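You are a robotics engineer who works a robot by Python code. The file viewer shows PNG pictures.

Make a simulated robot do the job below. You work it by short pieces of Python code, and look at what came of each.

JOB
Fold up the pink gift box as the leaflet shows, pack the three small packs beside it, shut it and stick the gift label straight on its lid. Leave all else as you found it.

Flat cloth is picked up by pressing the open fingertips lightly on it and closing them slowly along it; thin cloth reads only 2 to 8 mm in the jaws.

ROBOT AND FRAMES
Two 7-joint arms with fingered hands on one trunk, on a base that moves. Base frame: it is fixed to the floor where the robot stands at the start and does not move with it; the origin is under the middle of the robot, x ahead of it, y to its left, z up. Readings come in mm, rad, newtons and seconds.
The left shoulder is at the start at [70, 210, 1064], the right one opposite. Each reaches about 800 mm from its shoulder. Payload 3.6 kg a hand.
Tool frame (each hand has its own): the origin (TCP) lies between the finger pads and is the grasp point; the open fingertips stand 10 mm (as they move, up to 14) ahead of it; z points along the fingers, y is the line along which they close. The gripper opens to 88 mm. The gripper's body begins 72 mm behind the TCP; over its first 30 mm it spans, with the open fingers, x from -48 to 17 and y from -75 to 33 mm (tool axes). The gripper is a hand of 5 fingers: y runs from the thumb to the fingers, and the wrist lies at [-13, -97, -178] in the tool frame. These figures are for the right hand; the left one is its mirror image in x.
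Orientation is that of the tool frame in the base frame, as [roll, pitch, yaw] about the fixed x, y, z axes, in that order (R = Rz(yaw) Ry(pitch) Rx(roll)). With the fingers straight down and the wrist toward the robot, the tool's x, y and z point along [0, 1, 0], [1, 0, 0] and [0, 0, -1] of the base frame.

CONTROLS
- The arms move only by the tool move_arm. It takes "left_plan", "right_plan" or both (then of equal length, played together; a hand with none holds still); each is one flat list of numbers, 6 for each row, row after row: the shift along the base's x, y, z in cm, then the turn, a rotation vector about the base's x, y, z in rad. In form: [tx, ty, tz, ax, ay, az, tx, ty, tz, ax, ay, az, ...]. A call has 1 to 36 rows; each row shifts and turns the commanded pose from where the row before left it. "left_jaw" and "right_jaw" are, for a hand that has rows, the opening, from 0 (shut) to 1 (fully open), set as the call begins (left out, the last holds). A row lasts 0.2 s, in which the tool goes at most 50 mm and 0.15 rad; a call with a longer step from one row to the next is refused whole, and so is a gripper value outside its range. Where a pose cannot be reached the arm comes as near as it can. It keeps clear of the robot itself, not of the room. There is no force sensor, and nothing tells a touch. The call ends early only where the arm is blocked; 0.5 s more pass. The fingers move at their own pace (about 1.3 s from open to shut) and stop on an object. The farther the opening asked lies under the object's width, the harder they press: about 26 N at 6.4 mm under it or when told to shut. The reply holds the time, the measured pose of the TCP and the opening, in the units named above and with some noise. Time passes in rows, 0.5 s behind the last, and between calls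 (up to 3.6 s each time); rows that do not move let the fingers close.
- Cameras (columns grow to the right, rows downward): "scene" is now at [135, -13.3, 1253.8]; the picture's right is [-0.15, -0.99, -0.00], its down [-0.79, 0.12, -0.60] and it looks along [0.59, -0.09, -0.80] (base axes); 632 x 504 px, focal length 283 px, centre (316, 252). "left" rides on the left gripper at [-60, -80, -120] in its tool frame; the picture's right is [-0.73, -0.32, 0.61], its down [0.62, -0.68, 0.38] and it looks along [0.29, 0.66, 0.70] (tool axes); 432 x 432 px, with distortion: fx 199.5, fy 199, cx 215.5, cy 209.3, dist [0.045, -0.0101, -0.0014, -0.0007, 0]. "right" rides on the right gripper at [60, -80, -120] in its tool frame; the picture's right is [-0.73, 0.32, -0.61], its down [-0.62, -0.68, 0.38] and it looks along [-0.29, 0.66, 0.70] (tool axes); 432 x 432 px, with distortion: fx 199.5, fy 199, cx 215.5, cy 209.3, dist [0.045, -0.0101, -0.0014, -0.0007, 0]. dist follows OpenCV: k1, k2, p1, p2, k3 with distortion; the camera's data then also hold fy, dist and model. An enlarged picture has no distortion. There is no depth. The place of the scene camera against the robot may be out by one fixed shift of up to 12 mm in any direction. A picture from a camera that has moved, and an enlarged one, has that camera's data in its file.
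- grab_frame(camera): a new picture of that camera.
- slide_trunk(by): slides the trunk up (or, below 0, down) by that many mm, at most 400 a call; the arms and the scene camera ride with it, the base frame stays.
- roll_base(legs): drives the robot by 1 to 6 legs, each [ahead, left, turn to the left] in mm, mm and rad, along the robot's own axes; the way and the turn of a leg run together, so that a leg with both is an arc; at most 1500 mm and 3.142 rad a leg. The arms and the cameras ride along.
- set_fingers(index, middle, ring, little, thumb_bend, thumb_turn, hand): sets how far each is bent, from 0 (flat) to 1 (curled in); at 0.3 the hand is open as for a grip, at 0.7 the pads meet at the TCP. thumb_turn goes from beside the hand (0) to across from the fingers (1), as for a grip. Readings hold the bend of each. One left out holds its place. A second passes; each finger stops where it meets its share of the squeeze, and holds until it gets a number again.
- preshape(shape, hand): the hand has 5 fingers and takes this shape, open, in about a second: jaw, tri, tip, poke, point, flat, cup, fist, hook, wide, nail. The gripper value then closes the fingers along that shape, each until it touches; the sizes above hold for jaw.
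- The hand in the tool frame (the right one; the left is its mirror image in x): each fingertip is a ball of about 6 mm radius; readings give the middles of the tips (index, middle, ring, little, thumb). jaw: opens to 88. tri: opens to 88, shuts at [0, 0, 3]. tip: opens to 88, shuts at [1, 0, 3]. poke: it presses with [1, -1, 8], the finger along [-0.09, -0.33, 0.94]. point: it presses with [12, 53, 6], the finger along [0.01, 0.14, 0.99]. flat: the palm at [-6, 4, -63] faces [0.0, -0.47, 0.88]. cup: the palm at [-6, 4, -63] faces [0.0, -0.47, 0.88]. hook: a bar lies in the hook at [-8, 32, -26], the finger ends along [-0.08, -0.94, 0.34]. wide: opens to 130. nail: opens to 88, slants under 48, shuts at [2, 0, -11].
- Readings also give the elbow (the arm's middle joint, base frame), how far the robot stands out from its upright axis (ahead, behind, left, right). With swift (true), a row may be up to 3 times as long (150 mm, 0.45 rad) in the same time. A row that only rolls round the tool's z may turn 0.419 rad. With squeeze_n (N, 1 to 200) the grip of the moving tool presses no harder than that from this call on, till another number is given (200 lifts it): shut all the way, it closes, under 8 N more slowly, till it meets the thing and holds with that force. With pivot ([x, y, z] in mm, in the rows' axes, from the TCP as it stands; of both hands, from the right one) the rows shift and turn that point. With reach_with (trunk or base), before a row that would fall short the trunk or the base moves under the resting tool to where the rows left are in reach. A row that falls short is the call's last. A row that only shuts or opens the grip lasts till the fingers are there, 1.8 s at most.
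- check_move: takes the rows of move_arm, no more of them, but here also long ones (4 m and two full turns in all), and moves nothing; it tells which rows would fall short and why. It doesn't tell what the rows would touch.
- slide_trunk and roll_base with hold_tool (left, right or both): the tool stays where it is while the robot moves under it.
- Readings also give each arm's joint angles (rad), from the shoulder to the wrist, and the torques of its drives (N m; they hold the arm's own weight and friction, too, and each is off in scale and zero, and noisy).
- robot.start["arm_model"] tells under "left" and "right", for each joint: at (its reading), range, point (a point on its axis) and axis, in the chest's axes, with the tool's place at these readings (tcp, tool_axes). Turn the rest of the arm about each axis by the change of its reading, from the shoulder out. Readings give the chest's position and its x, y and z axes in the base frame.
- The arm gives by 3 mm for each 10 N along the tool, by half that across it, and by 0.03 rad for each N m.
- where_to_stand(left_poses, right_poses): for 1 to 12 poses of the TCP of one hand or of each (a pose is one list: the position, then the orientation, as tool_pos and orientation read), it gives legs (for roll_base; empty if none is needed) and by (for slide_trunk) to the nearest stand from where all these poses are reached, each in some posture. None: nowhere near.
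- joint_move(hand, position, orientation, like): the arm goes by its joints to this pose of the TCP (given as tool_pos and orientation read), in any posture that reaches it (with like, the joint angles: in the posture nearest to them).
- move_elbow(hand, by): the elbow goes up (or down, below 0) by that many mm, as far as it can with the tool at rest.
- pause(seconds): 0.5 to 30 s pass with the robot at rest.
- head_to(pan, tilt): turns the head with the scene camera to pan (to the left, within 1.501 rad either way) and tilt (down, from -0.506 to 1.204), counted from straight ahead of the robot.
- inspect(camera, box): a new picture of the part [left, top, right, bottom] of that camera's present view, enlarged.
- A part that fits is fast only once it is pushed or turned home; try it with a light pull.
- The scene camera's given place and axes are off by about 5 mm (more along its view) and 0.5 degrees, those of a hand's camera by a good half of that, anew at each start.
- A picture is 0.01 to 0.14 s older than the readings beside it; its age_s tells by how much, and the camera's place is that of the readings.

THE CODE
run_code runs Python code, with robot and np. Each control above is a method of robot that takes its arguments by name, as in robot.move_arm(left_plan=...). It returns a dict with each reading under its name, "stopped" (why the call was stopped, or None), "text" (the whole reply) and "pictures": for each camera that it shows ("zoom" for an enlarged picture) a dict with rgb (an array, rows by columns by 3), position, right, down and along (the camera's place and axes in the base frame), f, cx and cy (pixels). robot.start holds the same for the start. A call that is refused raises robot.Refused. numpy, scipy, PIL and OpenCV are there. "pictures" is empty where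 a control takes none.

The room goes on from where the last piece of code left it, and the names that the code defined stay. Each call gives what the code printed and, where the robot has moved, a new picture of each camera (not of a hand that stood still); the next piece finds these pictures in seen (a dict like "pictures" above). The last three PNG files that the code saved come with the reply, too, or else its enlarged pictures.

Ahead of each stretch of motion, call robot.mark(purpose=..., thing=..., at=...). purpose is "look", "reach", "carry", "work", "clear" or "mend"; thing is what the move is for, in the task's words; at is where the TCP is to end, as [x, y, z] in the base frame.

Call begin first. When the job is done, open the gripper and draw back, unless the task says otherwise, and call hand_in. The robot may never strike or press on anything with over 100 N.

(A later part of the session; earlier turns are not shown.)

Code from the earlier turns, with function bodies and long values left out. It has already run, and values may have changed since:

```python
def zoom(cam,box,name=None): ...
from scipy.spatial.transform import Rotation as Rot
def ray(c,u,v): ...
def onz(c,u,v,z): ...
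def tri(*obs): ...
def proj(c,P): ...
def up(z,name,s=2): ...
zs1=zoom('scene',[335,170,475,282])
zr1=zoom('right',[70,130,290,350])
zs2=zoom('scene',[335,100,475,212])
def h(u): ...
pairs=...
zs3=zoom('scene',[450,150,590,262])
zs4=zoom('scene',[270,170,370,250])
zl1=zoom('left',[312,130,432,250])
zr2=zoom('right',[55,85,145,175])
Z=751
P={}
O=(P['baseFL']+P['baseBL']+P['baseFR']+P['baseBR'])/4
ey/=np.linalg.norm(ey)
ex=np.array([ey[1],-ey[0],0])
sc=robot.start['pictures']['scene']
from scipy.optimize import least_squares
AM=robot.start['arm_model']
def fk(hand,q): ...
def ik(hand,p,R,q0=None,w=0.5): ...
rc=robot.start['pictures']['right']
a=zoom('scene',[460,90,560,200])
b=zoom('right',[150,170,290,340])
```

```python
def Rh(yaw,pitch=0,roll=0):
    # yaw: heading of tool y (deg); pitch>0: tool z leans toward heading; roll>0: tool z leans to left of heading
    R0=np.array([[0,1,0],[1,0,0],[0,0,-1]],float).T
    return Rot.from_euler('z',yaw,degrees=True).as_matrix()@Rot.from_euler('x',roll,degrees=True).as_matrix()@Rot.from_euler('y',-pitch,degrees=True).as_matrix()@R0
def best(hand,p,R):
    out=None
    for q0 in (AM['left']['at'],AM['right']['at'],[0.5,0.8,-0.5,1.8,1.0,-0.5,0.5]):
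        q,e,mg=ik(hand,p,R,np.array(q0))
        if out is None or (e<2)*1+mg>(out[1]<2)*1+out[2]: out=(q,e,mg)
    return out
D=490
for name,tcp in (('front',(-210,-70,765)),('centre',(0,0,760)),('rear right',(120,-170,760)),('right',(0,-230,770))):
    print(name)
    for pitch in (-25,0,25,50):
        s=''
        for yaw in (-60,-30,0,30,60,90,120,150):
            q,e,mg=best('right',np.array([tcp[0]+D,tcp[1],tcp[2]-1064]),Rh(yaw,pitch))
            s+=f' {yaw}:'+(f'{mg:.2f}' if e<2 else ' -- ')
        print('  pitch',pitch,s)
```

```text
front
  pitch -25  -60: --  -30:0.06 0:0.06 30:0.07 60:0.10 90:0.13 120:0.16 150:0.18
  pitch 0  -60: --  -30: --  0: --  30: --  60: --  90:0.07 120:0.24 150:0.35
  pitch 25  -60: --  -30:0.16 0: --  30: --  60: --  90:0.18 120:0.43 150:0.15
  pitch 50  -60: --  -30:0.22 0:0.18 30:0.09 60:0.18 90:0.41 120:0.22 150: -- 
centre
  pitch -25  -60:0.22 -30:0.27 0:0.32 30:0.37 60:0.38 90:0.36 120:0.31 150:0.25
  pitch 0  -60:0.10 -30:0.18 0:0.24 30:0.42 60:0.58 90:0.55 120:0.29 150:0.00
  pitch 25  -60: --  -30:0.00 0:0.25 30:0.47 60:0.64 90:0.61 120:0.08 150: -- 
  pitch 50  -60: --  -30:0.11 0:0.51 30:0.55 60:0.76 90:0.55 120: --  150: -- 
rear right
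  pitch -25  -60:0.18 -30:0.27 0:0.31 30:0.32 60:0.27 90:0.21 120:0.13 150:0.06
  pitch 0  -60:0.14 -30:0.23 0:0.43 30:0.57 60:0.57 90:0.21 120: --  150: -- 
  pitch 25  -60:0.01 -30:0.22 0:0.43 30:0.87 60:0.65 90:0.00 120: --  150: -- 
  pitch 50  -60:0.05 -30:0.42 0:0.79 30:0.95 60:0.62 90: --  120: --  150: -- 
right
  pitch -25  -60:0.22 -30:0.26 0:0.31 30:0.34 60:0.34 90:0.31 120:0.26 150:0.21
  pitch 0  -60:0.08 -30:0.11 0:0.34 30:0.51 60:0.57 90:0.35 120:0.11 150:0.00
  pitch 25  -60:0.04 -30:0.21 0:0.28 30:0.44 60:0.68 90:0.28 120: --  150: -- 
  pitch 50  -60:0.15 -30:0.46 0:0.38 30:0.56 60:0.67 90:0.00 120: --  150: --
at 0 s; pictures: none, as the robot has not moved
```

```python
tipflat=np.array([0,89,-17.])
for D,H in ((500,1064),(500,1160),(550,1064),(550,1130),(460,1160)):
    print('D,H',D,H)
    for name,tip,cands in (('front',(-140,-50,735),[(45,0),(60,0),(75,0),(60,15),(75,15),(90,0)]),('frontend',(-50,-50,800),[(45,0),(60,0),(75,0),(60,15),(75,15),(90,0)]),('backwall',(130,-100,760),[(45,0),(60,0),(75,0),(60,15),(75,15),(90,0)]),('side',(0,-270,740),[(45,0),(60,0),(75,0),(60,15),(75,15),(90,0)]),('sidetop',(0,-100,900),[(45,0),(60,0),(75,0),(60,15),(75,15),(90,0)])):
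        s=''
        for yaw,pitch in cands:
            R=Rh(yaw,pitch); t=np.array(tip)-R@tipflat
            q,e,mg=best('right',np.array([t[0]+D,t[1],t[2]-H]),R)
            s+=f' {yaw},{pitch}:'+(f'{mg:.2f}' if e<2 else ' -- ')
        print('  ',name,s)
```

```text
D,H 500 1064
   front  45,0:0.00 60,0:0.11 75,0:0.25 60,15:0.21 75,15:0.37 90,0:0.42
   frontend  45,0:0.15 60,0:0.29 75,0:0.47 60,15:0.32 75,15:0.53 90,0:0.46
   backwall  45,0:0.62 60,0:0.54 75,0:0.43 60,15:0.66 75,15:0.42 90,0:0.09
   side  45,0:0.65 60,0:0.63 75,0:0.39 60,15:0.57 75,15:0.35 90,0:0.19
   sidetop  45,0:0.27 60,0:0.44 75,0:0.39 60,15:0.42 75,15:0.55 90,0:0.27
D,H 500 1160
   front  45,0:0.28 60,0:0.37 75,0:0.50 60,15:0.52 75,15:0.67 90,0:0.64
   frontend  45,0:0.33 60,0:0.46 75,0:0.64 60,15:0.55 75,15:0.75 90,0:0.61
   backwall  45,0:0.72 60,0:0.60 75,0:0.38 60,15:0.73 75,15: --  90,0: -- 
   side  45,0:0.88 60,0:0.75 75,0:0.49 60,15:0.73 75,15:0.29 90,0:0.20
   sidetop  45,0:0.33 60,0:0.50 75,0:0.50 60,15:0.53 75,15:0.71 90,0:0.37
D,H 550 1064
   front  45,0:0.14 60,0:0.26 75,0:0.42 60,15:0.34 75,15:0.53 90,0:0.54
   frontend  45,0:0.33 60,0:0.48 75,0:0.53 60,15:0.50 75,15:0.73 90,0:0.41
   backwall  45,0:0.60 60,0:0.57 75,0:0.20 60,15:0.68 75,15: --  90,0: -- 
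   side  45,0:0.75 60,0:0.54 75,0:0.32 60,15:0.45 75,15:0.20 90,0:0.07
   sidetop  45,0:0.47 60,0:0.46 75,0:0.36 60,15:0.62 75,15:0.51 90,0:0.21
D,H 550 1130
   front  45,0:0.31 60,0:0.42 75,0:0.57 60,15:0.54 75,15:0.72 90,0:0.71
   frontend  45,0:0.44 60,0:0.59 75,0:0.65 60,15:0.64 75,15:0.84 90,0:0.51
   backwall  45,0:0.65 60,0:0.50 75,0: --  60,15:0.57 75,15: --  90,0: -- 
   side  45,0:0.85 60,0:0.63 75,0:0.35 60,15:0.52 75,15:0.13 90,0:0.01
   sidetop  45,0:0.49 60,0:0.53 75,0:0.43 60,15:0.69 75,15:0.60 90,0:0.27
D,H 460 1160
   front  45,0:0.20 60,0:0.28 75,0:0.39 60,15:0.44 75,15:0.56 90,0:0.53
   frontend  45,0:0.21 60,0:0.33 75,0:0.49 60,15:0.43 75,15:0.61 90,0:0.56
   backwall  45,0:0.75 60,0:0.67 75,0:0.52 60,15:0.82 75,15:0.50 90,0:0.26
   side  45,0:0.75 60,0:0.78 75,0:0.57 60,15:0.62 75,15:0.38 90,0:0.31
   sidetop  45,0:0.18 60,0:0.34 75,0:0.52 60,15:0.39 75,15:0.61 90,0:0.40
at 0 s; pictures: none, as the robot has not moved
```

```python
S=dict(robot.start)
def keep(r):
    global S
    S.update({k:v for k,v in r.items() if k!='pictures'}); 
    if r.get('stopped'): print('STOPPED',r['stopped'])
    return r
robot.mark(purpose='reach',thing='pink gift box',at=[593,-440,900])
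th=0.2; d=np.array([132.4+2.9,-534.7+3.6]); c,s=np.cos(th/2),np.sin(th/2)
a=c*d[0]+s*d[1]; l=-s*d[0]+c*d[1]
r=keep(robot.slide_trunk(by=90))
r=keep(robot.roll_base(legs=[[float(a),float(l),th]]))
r=keep(robot.head_to(pan=0.0,tilt=1.02))
print(r['text'])
```

```text
t: 6.9
left_tool_pos: [664.5, -319.0, 1116.3]
left_orientation: [-3.14, -0.002, 1.775]
left_grip_width: 87.5
left_shape: jaw
left_bend: [0.3, 0.3, 0.3, 0.3, 0.3, 0.97]
left_fingertips: [[-4.9, 49.0, 1.9], [8.8, 50.1, 2.8], [23.2, 49.9, -0.3], [35.6, 48.3, -16.1], [-0.2, -50.7, 1.2]]
left_joint angles: [1.962, 0.621, -1.623, 1.758, 1.328, -1.415, 1.161]
left_joint torques: [12.83, -0.01, 4.28, -1.63, -0.28, 0.17, 0.02]
left_elbow: [372.2, -108.8, 1252.9]
right_tool_pos: [596.2, -737.1, 1118.8]
right_orientation: [-3.14, -0.002, 1.774]
right_grip_width: 87.4
right_shape: jaw
right_bend: [0.3, 0.3, 0.3, 0.3, 0.3, 0.97]
right_fingertips: [[5.7, 49.0, 2.3], [-9.1, 50.1, 3.1], [-22.8, 50.4, 0.0], [-35.9, 47.7, -16.6], [0.0, -50.2, 1.3]]
right_joint angles: [0.169, 2.063, 0.176, 2.306, 1.689, -1.03, 0.864]
right_joint torques: [4.18, 8.32, 5.18, -3.31, -0.38, 0.36, -0.09]
right_elbow: [306.4, -985.0, 1305.7]
trunk travel left (down, up): [-689.0, 251.0]
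robot x, y, heading: [136.6, -531.5, 0.207]
stands out: [624.0, 267.0, 428.0, 558.0]
chest position: [138.4, -530.7, 1151.0]
chest axes: [[0.9792, 0.203, -0.0023], [-0.203, 0.9792, 0.0007], [0.0023, -0.0002, 1.0]]
head pan, tilt: [-0.002, 1.018]
at 7 s; pictures: scene, right, left
```

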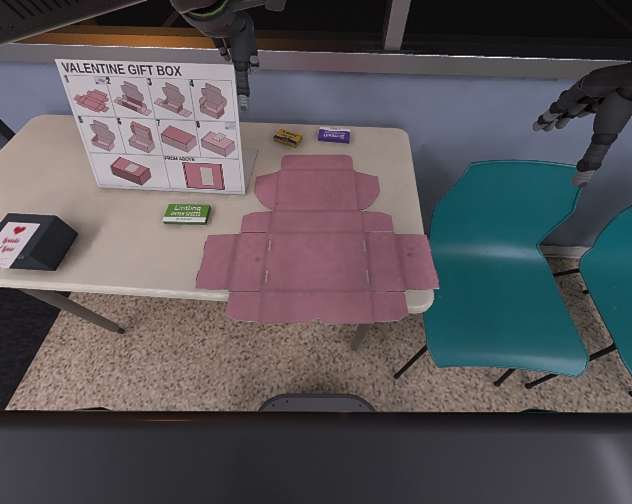

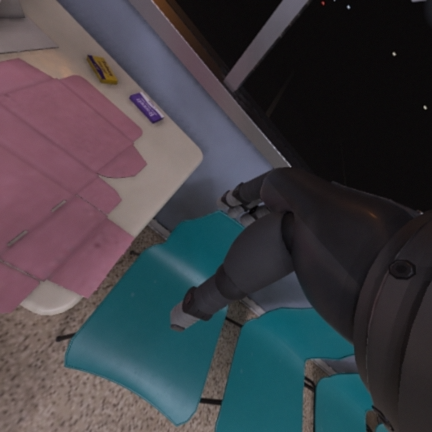

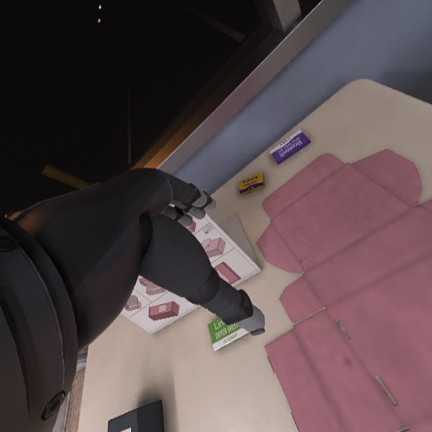

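```python
A1=zoom('scene',[190,195,330,330]); up(A1,'a.png')
A2=zoom('scene',[315,195,455,330]); up(A2,'b.png')
A3=zoom('scene',[240,115,400,235]); up(A3,'c.png')
```

```text
at 7 s; pictures: a.png, b.png, c.png
```

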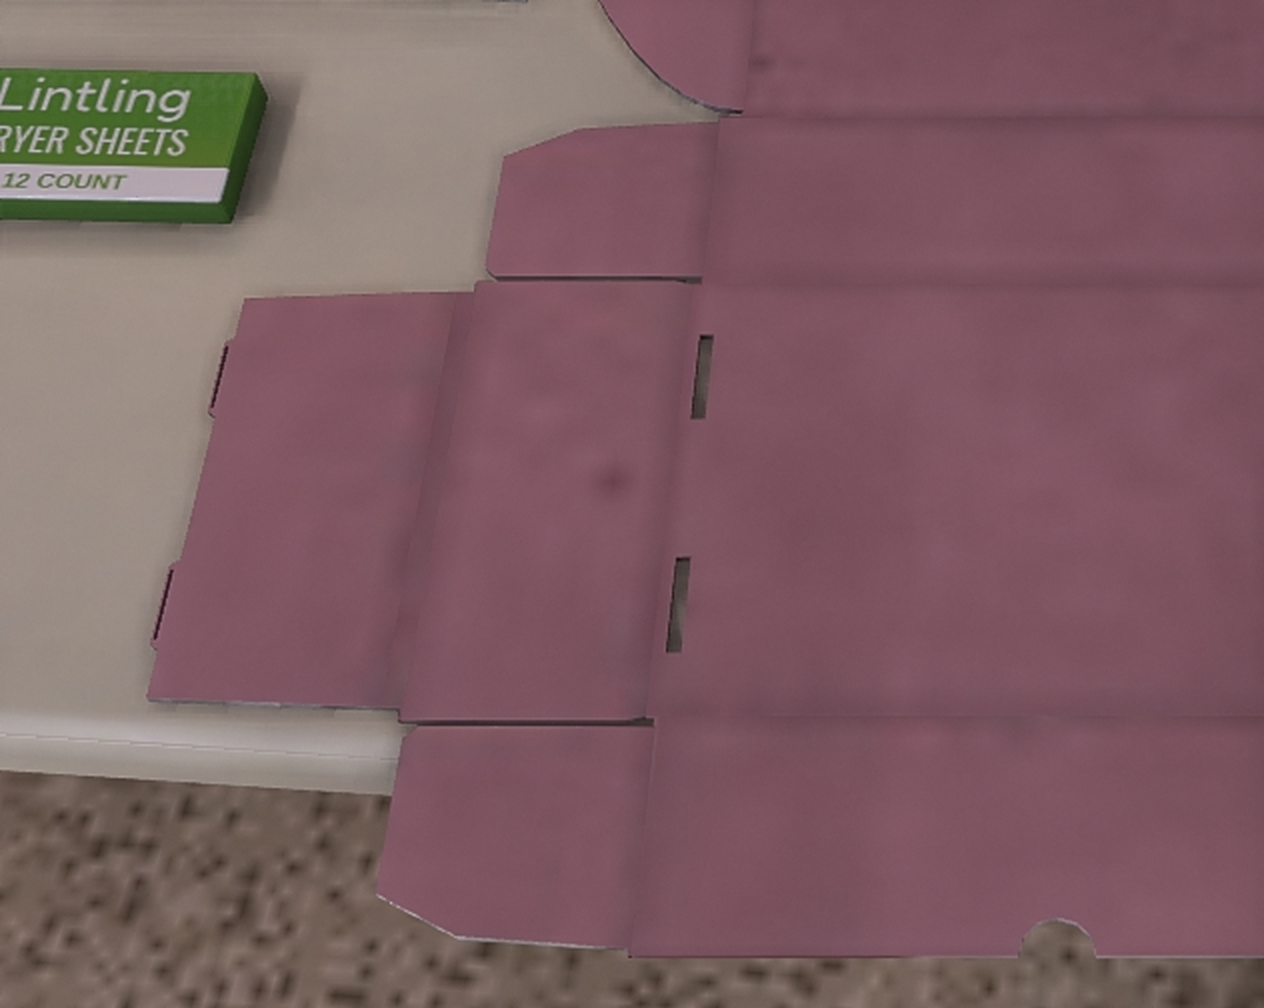

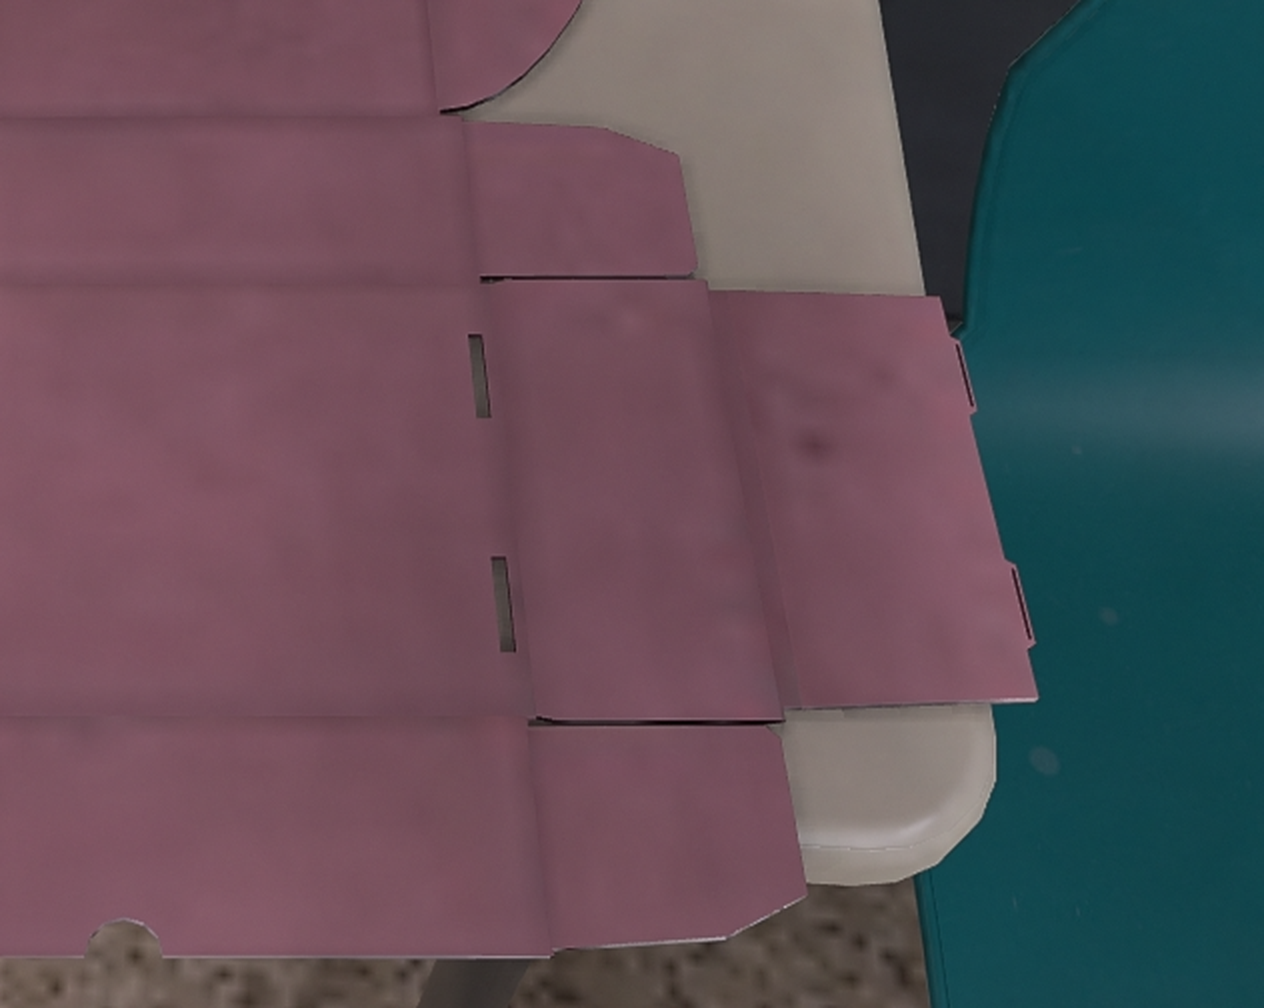

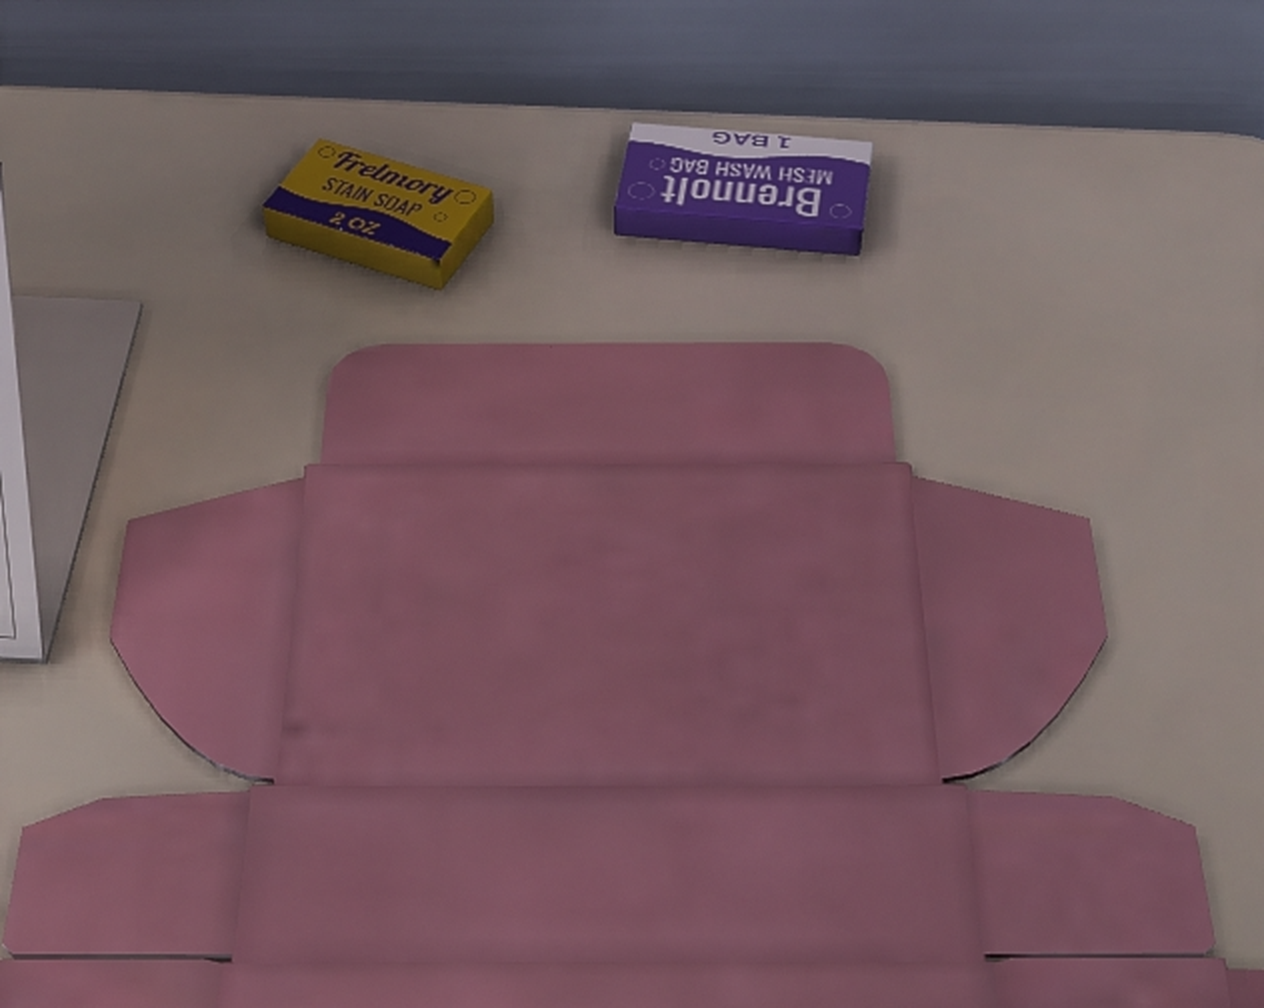

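```python
B1=zoom('left',[250,250,432,432]); up(B1,'a.png')
B2=zoom('right',[0,140,180,320]); up(B2,'b.png')
B3=zoom('left',[230,110,432,312]); up(B3,'c.png')
```

```text
at 7 s; pictures: a.png, b.png, c.png
```

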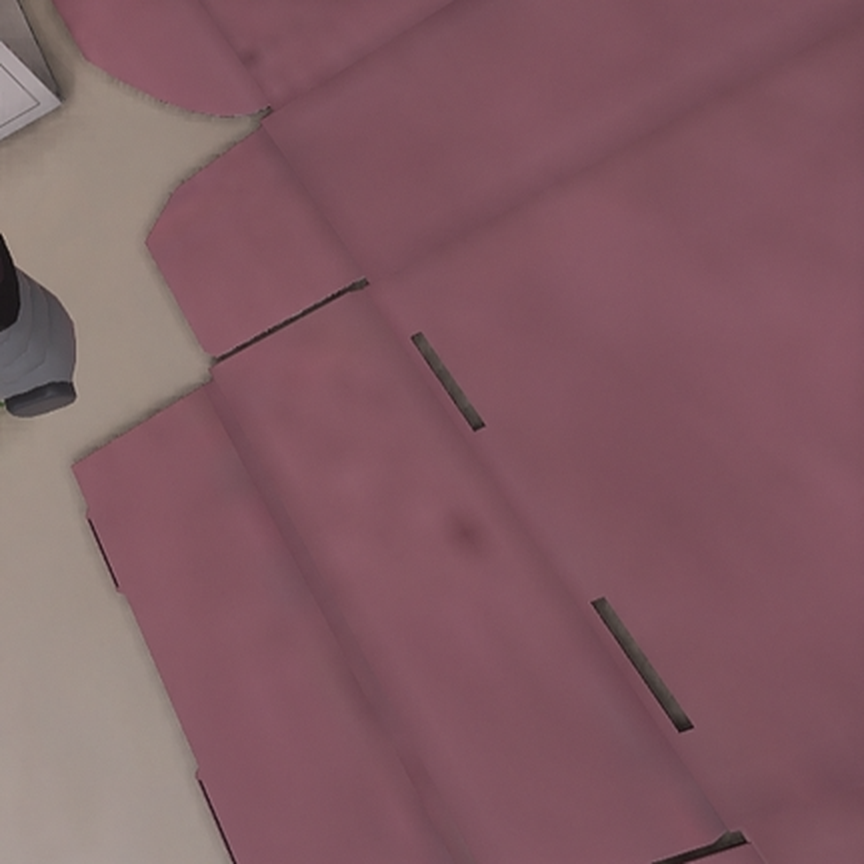

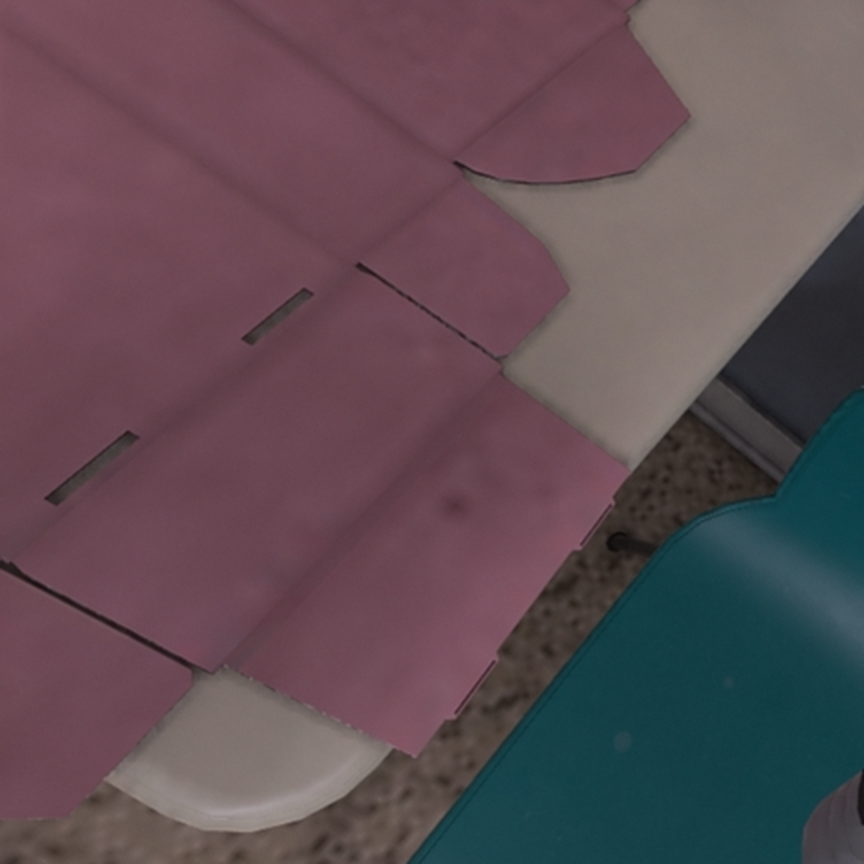

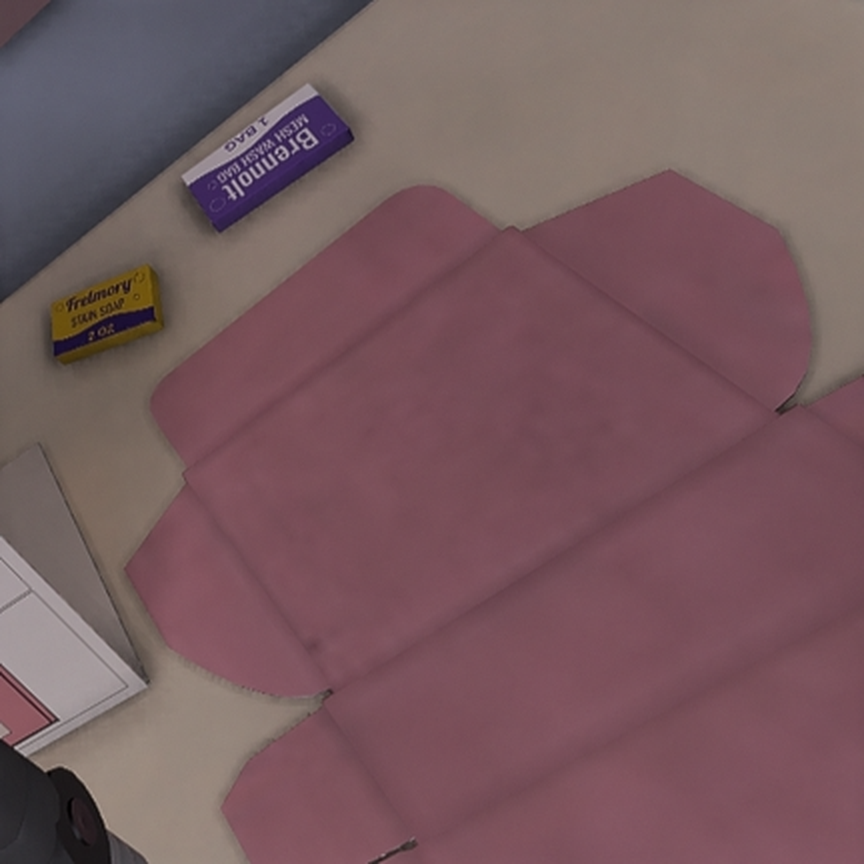

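```python
OBS=[] # (name, camtype, cam, u, v)
def add(ct,c,d,half=True):
    for n,(u,v) in d.items(): OBS.append((n,ct,c,h(u) if half else u,h(v) if half else v))
add('scene',zs1,{'Lfar':(91,390),'Lnear':(334,804),'s1a':(626,288),'s1b':(686,364),'s2a':(790,495),'s2b':(860,584),'FL':(896,656),'BL':(570,241),'eFL2':(757,908),'eBL2':(257,186),'fTL':(1072,877),'lidBL':(470,78)})
add('right',zr1,{'Lfar':(189,152),'Lnear':(40,381),'s1a':(430,310),'s1b':(416,354),'s2a':(389,432),'s2b':(373,487),'FL':(348,523),'BL':(434,278),'eFL2':(157,583),'eBL2':(356,157),'fTL':(300,674),'Rnear':(843,710),'wL1':(441,40)})
add('scene',zs2,{'lidBR':(1097,549),'lidTL':(255,433),'lidTR':(828,303),'wR1':(1030,310),'wR2':(1132,398),'wL2':(192,625)})
add('scene',zs3,{'FR':(628,594),'BR':(233,231),'Rnear':(1035,438),'r1a':(273,279),'r1b':(346,346),'r2a':(470,461),'r2b':(554,538),'eBR2':(314,80),'fTR':(830,784)})
add('scene',A1,{'Lfar':(245,298),'Lnear':(148,698),'s1a':(706,335),'s1b':(698,418),'s2a':(684,557),'s2b':(674,652),'FL':(653,722),'BL':(701,281),'eFL2':(377,893),'eBL2':(504,156),'fTL':(629,956),'lidBL':(742,112)})
add('scene',A2,{'FR':(528,722),'BR':(481,279),'Rnear':(1038,698),'Rfar':(940,297),'r1a':(475,335),'r1b':(484,417),'r2a':(498,557),'r2b':(508,652),'eBR2':(679,155),'lidBR':(441,110),'fTR':(551,956)})
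add('scene',A3,{'lidTL':(305,465),'lidTR':(911,463),'wL1':(129,520),'wL2':(111,638),'wR1':(1089,518),'wR2':(1107,636),'y1':(319,140),'y2':(493,190),'y3':(441,263),'y4':(262,207),'p1':(633,123),'p2':(872,142),'p3':(863,229),'p4':(615,204),'y3b':(441,289),'p4b':(615,234)})
add('left',B1,{'Lfar':(73,465),'s1a':(416,334),'s1b':(480,429),'s2a':(597,600),'s2b':(687,730),'FL':(745,837),'BL':(368,283),'eBL2':(146,242),'lidBL':(271,109)})
add('right',B2,{'BR':(357,264),'r1a':(309,291),'r1b':(247,342),'r2a':(134,434),'r2b':(50,502),'Rnear':(416,757),'Rfar':(629,468),'eBR2':(569,290),'lidBR':(455,162),'wR1':(690,116),'wR2':(635,171)})
add('left',B3,{'lidTL':(183,470),'lidTR':(512,226),'wL1':(124,569),'wR1':(670,169),'wR2':(779,231),'lidBR':(777,412),'lidBL':(332,692),'eBL2':(221,805),'BL':(416,843),'y1':(50,297),'y2':(150,264),'y3':(155,318),'y4':(53,355),'p1':(182,177),'p2':(309,84),'p3':(347,127),'p4':(214,222)})
add('scene',zs4,{'g1':(216,345),'g2':(728,228),'g3':(827,409),'g4':(295,537)})
add('left',zl1,{'g1':(165,484),'g2':(508,144),'g3':(780,239),'g4':(379,613)})
add('right',zr2,{'g1':(270,175),'g2':(738,490),'g3':(628,637),'g4':(107,307)})
add('scene',A1,{'g2':(256,72),'g3':(221,202)})
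CAL={k:np.zeros(6) for k in ('scene','left','right')}
def cc(c,ct,cal=None):
    x=(cal or CAL)[ct]; M=np.array([c['right'],c['down'],c['along']],float).T
    U,_,Vt=np.linalg.svd(M); M=U@Vt
    c2={k:v for k,v in c.items()}; c2['position']=np.array(c['position'])+M@x[:3]
    M=M@Rot.from_rotvec(x[3:]).as_matrix(); c2['right'],c2['down'],c2['along']=M.T
    return c2
def bundle(OBS,known={}):
    names=sorted({o[0] for o in OBS if o[0] not in known}); X0=[]
    for n in names:
        ob=[(o[2],o[3],o[4]) for o in OBS if o[0]==n]
        X0.append(tri(*ob)[0] if len(ob)>1 else onz(*ob[0],751))
    def f(x):
        cal={k:x[6*i:6*i+6] for i,k in enumerate(('scene','left','right'))}
        X=dict(zip(names,x[18:].reshape(-1,3))); X.update(known); res=[]; cache={}
        for n,ct,c,u,v in OBS:
            if id(c) not in cache: cache[id(c)]=cc(c,ct,cal)
            res+=list((proj(cache[id(c)],X[n])[0]-[u,v])/c['f']/0.0015)
        res+=list(cal['scene']/[7,7,8,.008,.008,.008])+list(cal['left']/[2.5,2.5,3,.006,.006,.006])+list(cal['right']/[2.5,2.5,3,.006,.006,.006])
        return np.array(res)
    s=least_squares(f,np.r_[np.zeros(18),np.ravel(X0)],loss='soft_l1',x_scale='jac',max_nfev=30)
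    return {k:s.x[6*i:6*i+6] for i,k in enumerate(('scene','left','right'))},dict(zip(names,s.x[18:].reshape(-1,3))),s
CAL,X,s=bundle(OBS)
print(np.sqrt(np.mean(s.fun**2)))
for k,v in CAL.items(): print(k,v[:3],np.degrees(v[3:]))
O=(X['FL']+X['BL']+X['FR']+X['BR'])/4
ey=(X['FL']-X['FR']+X['BL']-X['BR']);ey[2]=0;ey/=np.linalg.norm(ey);ex=np.array([ey[1],-ey[0],0])
print(O,np.degrees(np.arctan2(ex[1],ex[0])))
for n,p in X.items(): print(n,p,np.array([(p-O)@ex,(p-O)@ey]))
```

```text
0.47747997566553285
scene [  2.9  -2.6 -10.9] [ 0.1 -0.2 -0.2]
left [-1.5 -6.1  3. ] [-0.1  0.1 -0.1]
right [-1.8  0.6  0.9] [0.2 0.6 0.2]
[ 590.6 -441.   761.7] 11.611500466432854
BL [ 645.8 -306.   761.3] [ 81.2 121.1]
BR [ 694.3 -543.1  762.6] [  81.  -120.9]
FL [ 486.8 -339.   760.6] [-81.2 120.8]
FR [ 535.7 -575.9  762.4] [ -81.  -121.1]
Lfar [ 607.8 -157.2  760.1] [ 73.9 274.5]
Lnear [ 464.  -187.3  759.6] [-73. 274.]
Rfar [ 715.1 -692.6  769. ] [  71.3 -271.5]
Rnear [ 574.5 -723.6  764. ] [ -72.7 -273.6]
eBL2 [ 684.4 -222.5  759.7] [135.8 195.1]
eBR2 [ 760.8 -604.3  763.8] [ 133.8 -194.2]
eFL2 [ 419.9 -277.9  760.2] [-134.4  194.2]
fTL [ 417.5 -353.9  760.4] [-152.1  120.1]
fTR [ 466.5 -589.8  761.5] [-151.5 -120.8]
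g1 [673.5 -21.2 771.6] [165.6 394.6]
g2 [ 693.  -128.3  772.1] [163.2 285.6]
g3 [ 637.2 -138.7  771.4] [106.5 286.7]
g4 [617.7 -31.3 772. ] [108.9 395.8]
lidBL [ 719.7 -298.6  760.9] [155.1 113.5]
lidBR [ 765.8 -520.4  761.8] [ 155.6 -113. ]
lidTL [ 872.9 -268.7  758.9] [311.1 112. ]
lidTR [ 915.4 -489.   761.8] [ 308.5 -112.4]
p1 [1076.8 -350.3  774.8] [494.5  -9. ]
p2 [1082.6 -448.8  776. ] [ 480.3 -106.6]
p3 [1038.1 -452.6  768.1] [ 436.  -101.5]
p4 [1020.9 -355.1  777.6] [438.7  -2.5]
p4b [ 949.6 -369.2  818.1] [366.1  -1.9]
r1a [ 671.2 -543.9  762.8] [  58.2 -117. ]
r1b [ 639.7 -550.6  762.7] [  26.  -117.2]
r2a [ 589.6 -560.9  762.5] [ -25.1 -117.3]
r2b [ 557.7 -567.5  762.5] [ -57.7 -117.3]
s1a [ 625.1 -314.7  761. ] [ 59.2 116.8]
s1b [ 592.7 -321.3  761.9] [ 26.1 116.9]
s2a [ 542.5 -331.6  761. ] [-25.2 116.9]
s2b [ 510.4 -338.6  761.7] [-58.  116.4]
wL1 [ 828.  -212.4  761.7] [278.5 176.1]
wL2 [ 771.7 -223.9  760.4] [221.1 176.2]
wR1 [ 899.1 -556.9  762.9] [ 278.8 -175.6]
wR2 [ 842.5 -568.6  762.4] [ 221.  -175.7]
y1 [1064.  -220.5  757.6] [508.  120.7]
y2 [1019.8 -305.3  777.3] [447.7  46.6]
y3 [ 983.6 -291.9  767.9] [414.9  66.9]
y3b [1468.5 -145.   359.5] [919.5 113.3]
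y4 [1003.4 -212.5  767.3] [450.3 140.7]
at 7 s; pictures: none, as the robot has not moved
```

```python
O=np.array([590.6,-441.0,0]); HD=11.6
RW=Rot.from_euler('z',HD,degrees=True).as_matrix()
def W(p): return O+RW@np.array(p,float)
def Wi(p): return (np.array(p,float)-O)@RW
def RWh(yaw,pitch=0,roll=0): return RW@Rh(yaw,pitch,roll)
def meas(hand): return np.array(S[hand+'_tool_pos'],float),Rot.from_euler('xyz',S[hand+'_orientation']).as_matrix()
CMD={k:meas(k) for k in ('left','right')}
def tips(hand):
    p,R=meas(hand); return Wi(p+np.array(S[hand+'_fingertips'])@R.T)
def rows_for(hand,wps,start=None):
    # wps: (pos in work frame of the tool point, R, tool point, n rows)
    p,R=start or CMD[hand]; out=[]; poses=[]
    for pos,R1,tp,n in wps:
        tp=np.array(tp,float); a=p+R@tp; b=W(pos); rv=Rot.from_matrix(R1@R.T).as_rotvec(); R0=R
        for i in range(1,n+1):
            Rn=Rot.from_rotvec(rv*i/n).as_matrix()@R0; pn=a+(b-a)*i/n-Rn@tp
            out.append(np.r_[(pn-p)/10,Rot.from_matrix(Rn@R.T).as_rotvec()]); p,R=pn,Rn; poses.append((p,R))
    return np.array(out),poses
def prep(L,Rr):
    pl={};ends={}
    for hand,w in (('left',L),('right',Rr)):
        if w is not None:
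            pl[hand],ps=rows_for(hand,w); ends[hand]=ps[-1]
    n=max(len(v) for v in pl.values())
    kw={}
    for k,v in pl.items():
        v=np.vstack([v,np.zeros((n-len(v),6))]); kw[k+'_plan']=[float(x) for x in v.ravel()]
        st,tn=np.linalg.norm(v[:,:3],axis=1).max()*10,np.linalg.norm(v[:,3:],axis=1).max()
        if st>50 or tn>0.15: print('TOO LONG',k,st,tn)
    return kw,ends,n
def check(L=None,R=None):
    kw,ends,n=prep(L,R); print(n,'rows:',robot.check_move(**kw)['text'])
def report(hands=('left','right')):
    for k in hands:
        p,R=meas(k); print(k,'tcp',Wi(p),'err',(p-CMD[k][0])@RW,'rot',np.degrees(Rot.from_matrix(R@CMD[k][1].T).as_rotvec())@RW,'w',S[k+'_grip_width'],'elbow',Wi(S[k+'_elbow']))
        print('   tips',tips(k).round(1).tolist()); print('   q',S[k+'_joint angles'],'tq',S[k+'_joint torques'],'bend',S[k+'_bend'])
def go(L=None,R=None,quiet=False,**k):
    kw,ends,n=prep(L,R); r=keep(robot.move_arm(**kw,**k)); CMD.update(ends)
    if r.get('stopped') or 'short' in r['text']:
        print(r['text'])
    if not quiet: report(tuple(ends))
    return r
T0=(0,0,0)
r=keep(robot.set_fingers(index=0,middle=0,ring=1,little=1,thumb_bend=0.3,thumb_turn=0,hand='right'))
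print(S['right_fingertips'],S['right_bend']); report()
for c,uv in ((A1,(390,795)),(A1,(0,770)),(A2,(850,885)),(A2,(997,750)),(A2,(925,295)),(A2,(880,0))): print(Wi(onz(cc(c,'scene'),h(uv[0]),h(uv[1]),750)))
a=zoom('scene',[500,50,632,200]); up(a,'a.png')
```

```text
[[7.9, 74.0, -13.2], [-9.5, 89.4, -16.7], [-18.9, -19.9, -33.7], [-28.3, -16.3, -26.1], [78.4, -39.7, -34.9]] [0.06, 0.0, 0.89, 0.84, 0.3, 0.32]
left tcp [  96.9  104.6 1116.3] err [0. 0. 0.] rot [0. 0. 0.] w 87.5 elbow [-147.1  369.3 1252.9]
   tips [[145.9, 99.8, 1114.3], [147.0, 113.5, 1113.4], [146.8, 127.9, 1116.6], [145.2, 140.3, 1132.4], [46.2, 104.4, 1115.2]]
   q [1.962, 0.621, -1.623, 1.758, 1.328, -1.415, 1.161] tq [12.95, 0.24, 4.3, -1.63, -0.33, 0.16, 0.01] bend [0.3, 0.3, 0.3, 0.3, 0.3, 0.97]
right tcp [ -54.2 -289.3 1120.4] err [-0.1  1.9  1.6] rot [-0.1 -0.   0. ] w 119.5 elbow [-390.8 -473.3 1303.9]
   tips [[19.8, -281.4, 1133.5], [35.3, -298.7, 1137.0], [-74.0, -308.2, 1154.1], [-70.4, -317.6, 1146.5], [-93.9, -210.9, 1155.4]]
   q [0.175, 2.063, 0.176, 2.309, 1.691, -1.033, 0.866] tq [4.52, 7.88, 5.01, -2.91, -0.27, 0.26, -0.04] bend [0.06, 0.0, 0.89, 0.84, 0.3, 0.32]
[-100.  199.  750.]
[-92.5 317.9 750. ]
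[-126.3 -212.6  750. ]
[ -83.8 -264.6  750. ]
[  84.3 -275.8  750. ]
[ 220.5 -285.5  750. ]
at 9 s; pictures: scene, right, a.png
```

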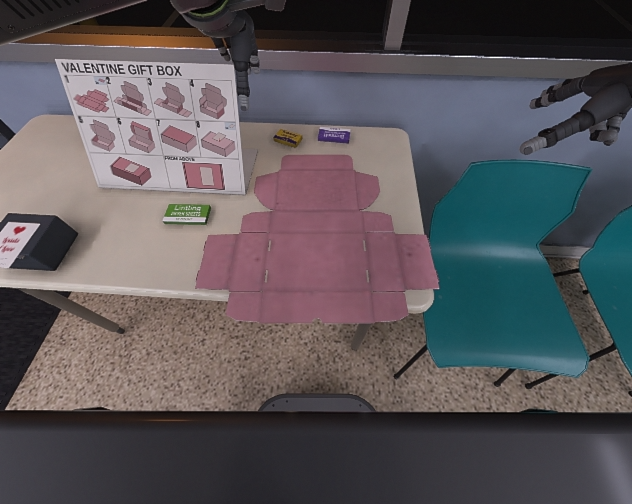

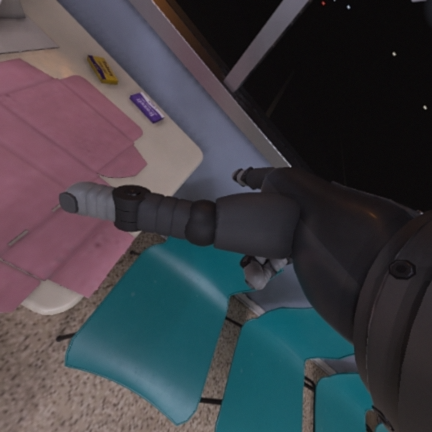

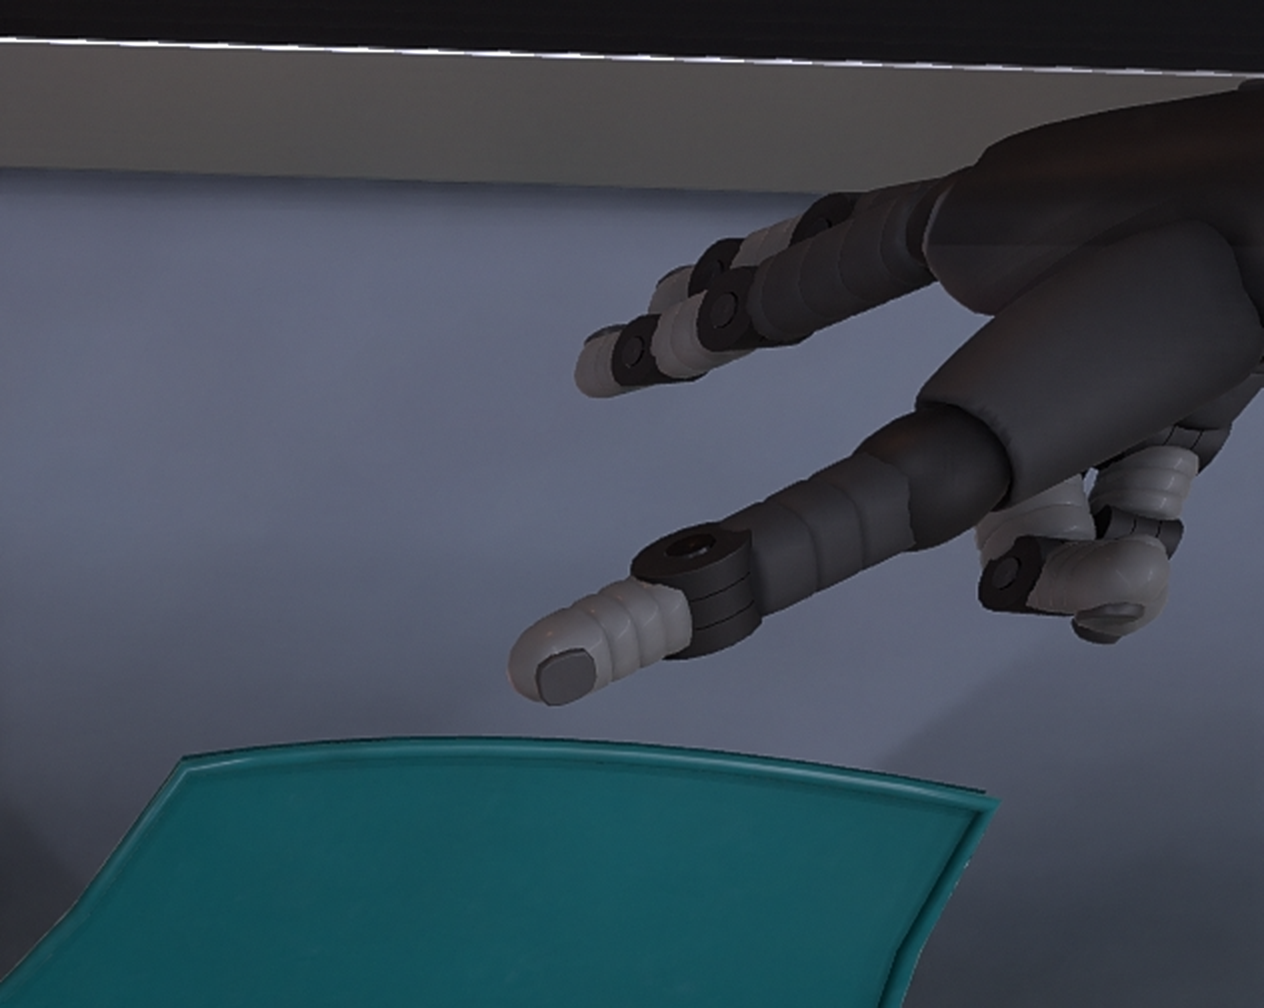

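```python
TM=np.array([-9.5,89.4,-16.7])
RL=RWh(-60,0); RR=RWh(35,5)
Lw=[((10,35,800),RL,T0,12)]
Rw=[((-175,-120,850),RWh(30,5),TM,8),((-170,-85,738),RR,TM,4)]
check(Lw,Rw)
def arcF(th,r=52,off=8,v=-85):
    t=np.radians(th); return (-81-r*np.cos(t)-off*np.sin(t),v,761+r*np.sin(t)-off*np.cos(t))
check(Lw,Rw+[((-140,-85,738),RR,TM,1)]+[(arcF(t),RR,TM,1) for t in range(0,121,15)])
```

```text
12 rows: right hand would fall short: row 2, 3, 4, 5, 6, 7, 8, 9, 10, 11, 12 (row 2: joint 4 at its end (1 is at the shoulder); short by 34.0 mm and 0.052 rad; another posture of the arm reaches the last pose; with reach_with the robot looks for a place from which the rows are in reach)
left fingertips at the last pose, as now bent (base frame): [[620.0, -444.0, 798.0], [631.0, -435.0, 797.0], [642.0, -426.0, 800.0], [650.0, -416.0, 816.0], [558.0, -366.0, 799.0]]
right fingertips at the last pose, as now bent (base frame): [[416.0, -555.0, 735.0], [439.0, -556.0, 739.0], [370.0, -643.0, 747.0], [380.0, -646.0, 741.0], [286.0, -591.0, 748.0]]
22 rows: right hand would fall short: row 2, 3, 4, 5, 6, 7, 8, 9, 10, 11, 12 (row 2: joint 4 at its end (1 is at the shoulder); short by 34.0 mm and 0.052 rad; another posture of the arm reaches the last pose; with reach_with the robot looks for a place from which the rows are in reach)
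left fingertips at the last pose, as now bent (base frame): [[620.0, -444.0, 798.0], [631.0, -435.0, 797.0], [642.0, -426.0, 800.0], [650.0, -416.0, 816.0], [558.0, -366.0, 799.0]]
right fingertips at the last pose, as now bent (base frame): [[522.0, -533.0, 807.0], [545.0, -535.0, 811.0], [476.0, -622.0, 819.0], [486.0, -624.0, 813.0], [392.0, -570.0, 819.0]]
at 9 s; pictures: scene
```

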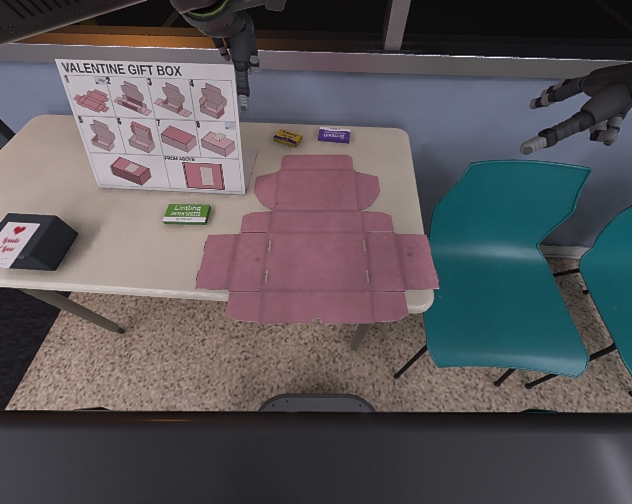

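```python
RR=RWh(38,5)
Rw=[((-10,-210,930),RWh(20,5),TM,6),((-90,-135,830),RWh(35,5),TM,4),((-160,-92,785),RR,TM,3),((-168,-85,738),RR,TM,2)]
Lw=[((10,35,800),RL,T0,15)]
check(Lw,Rw+[((-140,-85,738),RR,TM,1)]+[(arcF(t),RR,TM,1) for t in range(0,121,15)])
```

```text
25 rows: right hand would fall short: row 3, 4, 5, 6, 7, 8, 9, 10, 11, 12, 13, 14, 15 (row 3: joint 4 at its end (1 is at the shoulder); short by 19.0 mm and 0.035 rad; another posture of the arm reaches the last pose; with reach_with the robot looks for a place from which the rows are in reach)
left fingertips at the last pose, as now bent (base frame): [[620.0, -444.0, 799.0], [632.0, -435.0, 798.0], [642.0, -426.0, 801.0], [650.0, -416.0, 817.0], [559.0, -366.0, 800.0]]
right fingertips at the last pose, as now bent (base frame): [[521.0, -534.0, 807.0], [545.0, -535.0, 811.0], [481.0, -625.0, 820.0], [491.0, -627.0, 813.0], [394.0, -578.0, 820.0]]
at 9 s; pictures: scene
```

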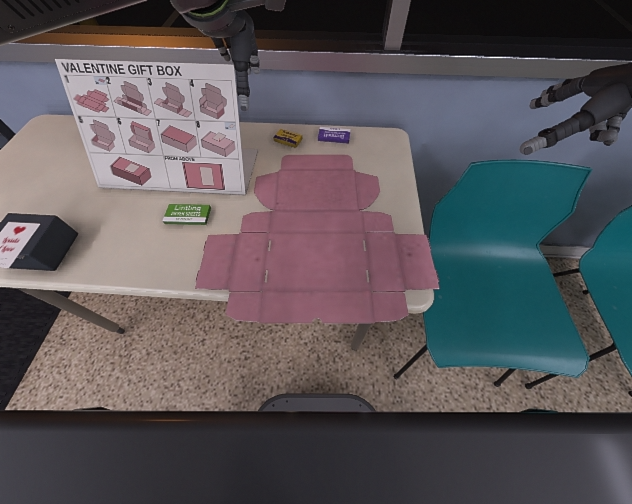

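```python
WR=np.array([-13,-97,-178.])
def wd(hand,wps):
    _,ps=rows_for(hand,wps); sg=1 if hand=='left' else -1
    sh=np.array(S['chest position'])+np.array(S['chest axes']).T@np.array([67.6,210*sg,0])
    return np.array([np.linalg.norm(p+R@(WR*[-sg,1,1])-sh) for p,R in ps]).round()
RR=RWh(42,14)
Rw=[((60,-225,980),RWh(15,5),TM,5),((10,-150,860),RWh(30,10),TM,4),((-90,-90,805),RR,TM,3),((-160,-62,785),RR,TM,2),((-168,-60,742),RR,TM,1)]
def arcF(th,r=52,off=8,v=-60):
    t=np.radians(th); return (-81-r*np.cos(t)-off*np.sin(t),v,761+r*np.sin(t)-off*np.cos(t))
full=Rw+[((-140,-60,742),RR,TM,1)]+[(arcF(t),RR,TM,1) for t in range(0,121,15)]
print(wd('right',full))
check(Lw,full)
```

```text
[285. 274. 268. 268. 272. 266. 265. 270. 281. 274. 272. 276. 267. 264. 304. 311. 303. 290. 279. 270. 265. 264. 268. 275. 285.]
25 rows: right hand would fall short: row 10, 11, 12, 13, 14, 15 (row 10: joint 1, 2 at its end (1 is at the shoulder); short by 5.0 mm and 0.0 rad; another posture of the arm reaches the last pose; with reach_with the robot looks for a place from which the rows are in reach)
left fingertips at the last pose, as now bent (base frame): [[620.0, -444.0, 799.0], [632.0, -435.0, 798.0], [642.0, -426.0, 801.0], [650.0, -416.0, 817.0], [559.0, -366.0, 800.0]]
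right fingertips at the last pose, as now bent (base frame): [[517.0, -510.0, 804.0], [540.0, -510.0, 811.0], [482.0, -605.0, 802.0], [493.0, -605.0, 796.0], [392.0, -563.0, 799.0]]
at 9 s; pictures: scene
```

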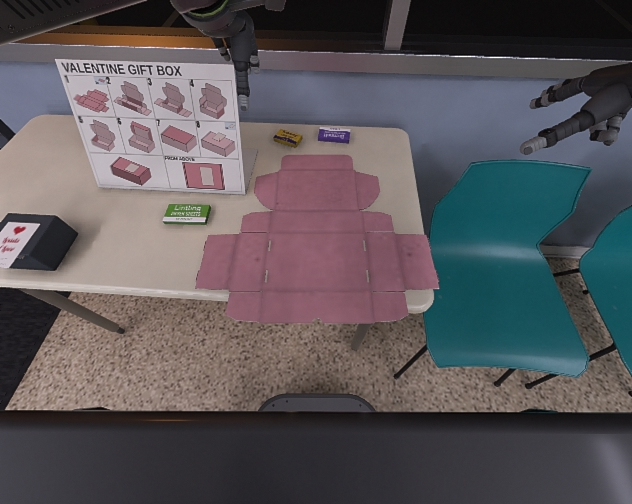

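```python
def chest(): return np.array(S['chest position'],float),np.array(S['chest axes'],float).T
def ikw(hand,pos,R,tp,q0=None,w=0.5):
    c,A=chest(); p=W(pos)-R@np.array(tp,float)
    q,e,mg=ik(hand,A.T@(p-c),A.T@R,np.array(S[hand+'_joint angles']) if q0 is None else q0,w)
    return q,e,mg,Wi(c+A@fk(hand,q)[2][3])
q=None
for pos,R_,tp,n in full:
    q,e,mg,el=ikw('right',pos,R_,tp,q,w=3)
    print(np.array(pos),np.round(q,2).tolist(),round(e,1),round(mg,2),el)
```

```text
[  60 -225  980] [-0.53, 2.01, 0.27, 2.4, 0.83, -0.67, 1.26] 0.1 0.12 [-299.6 -481.2 1254.6]
[  10 -150  860] [-1.13, 2.2, 0.3, 2.36, -0.27, -0.68, 1.99] 0.1 0.02 [-210.4 -448.6 1205.6]
[-90 -90 805] [-1.15, 2.57, 0.02, 2.45, -0.75, -0.83, 2.44] 53.2 0.0 [-145.6 -372.5 1229.4]
[-160  -62  785] [-0.1, 1.14, -1.16, 2.42, -0.5, -0.66, 1.06] 0.1 0.09 [-396.4 -474.7  999.6]
[-168  -60  742] [-0.12, 1.07, -1.19, 2.27, -0.64, -0.6, 1.16] 0.0 0.24 [-402.5 -462.7  980.2]
[-140  -60  742] [-0.07, 1.05, -1.15, 2.25, -0.49, -0.57, 1.06] 0.0 0.27 [-393.2 -459.2  974.9]
[-133.  -60.  753.] [-0.06, 1.06, -1.13, 2.28, -0.42, -0.58, 1.02] 0.0 0.24 [-389.7 -461.5  978.2]
[-133.3  -60.   766.7] [-0.05, 1.08, -1.13, 2.33, -0.39, -0.61, 1.0] 0.0 0.19 [-388.4 -465.4  984.2]
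[-130.   -60.   780.1] [-0.04, 1.1, -1.11, 2.37, -0.34, -0.63, 0.97] 0.1 0.14 [-385.9 -468.5  989.1]
[-123.4  -60.   792.1] [-0.02, 1.11, -1.09, 2.4, -0.28, -0.65, 0.93] 0.1 0.11 [-382.3 -470.5  992.6]
[-113.9  -60.   802. ] [0.0, 1.12, -1.07, 2.42, -0.2, -0.67, 0.89] 0.1 0.09 [-377.7 -471.3  994.3]
[-102.2  -60.   809.2] [0.04, 1.12, -1.05, 2.42, -0.12, -0.68, 0.84] 0.1 0.09 [-372.2 -470.9  994.2]
[-89. -60. 813.] [0.07, 1.1, -1.03, 2.41, -0.04, -0.68, 0.8] 0.1 0.1 [-366.2 -469.3  992.5]
[-75.3 -60.  813.3] [0.1, 1.09, -1.02, 2.38, 0.02, -0.67, 0.76] 0.1 0.13 [-360.1 -466.7  989.4]
[-61.9 -60.  810. ] [0.13, 1.07, -1.01, 2.35, 0.08, -0.66, 0.72] 0.0 0.17 [-354.6 -463.   984.9]
at 9 s; pictures: none, as the robot has not moved
```

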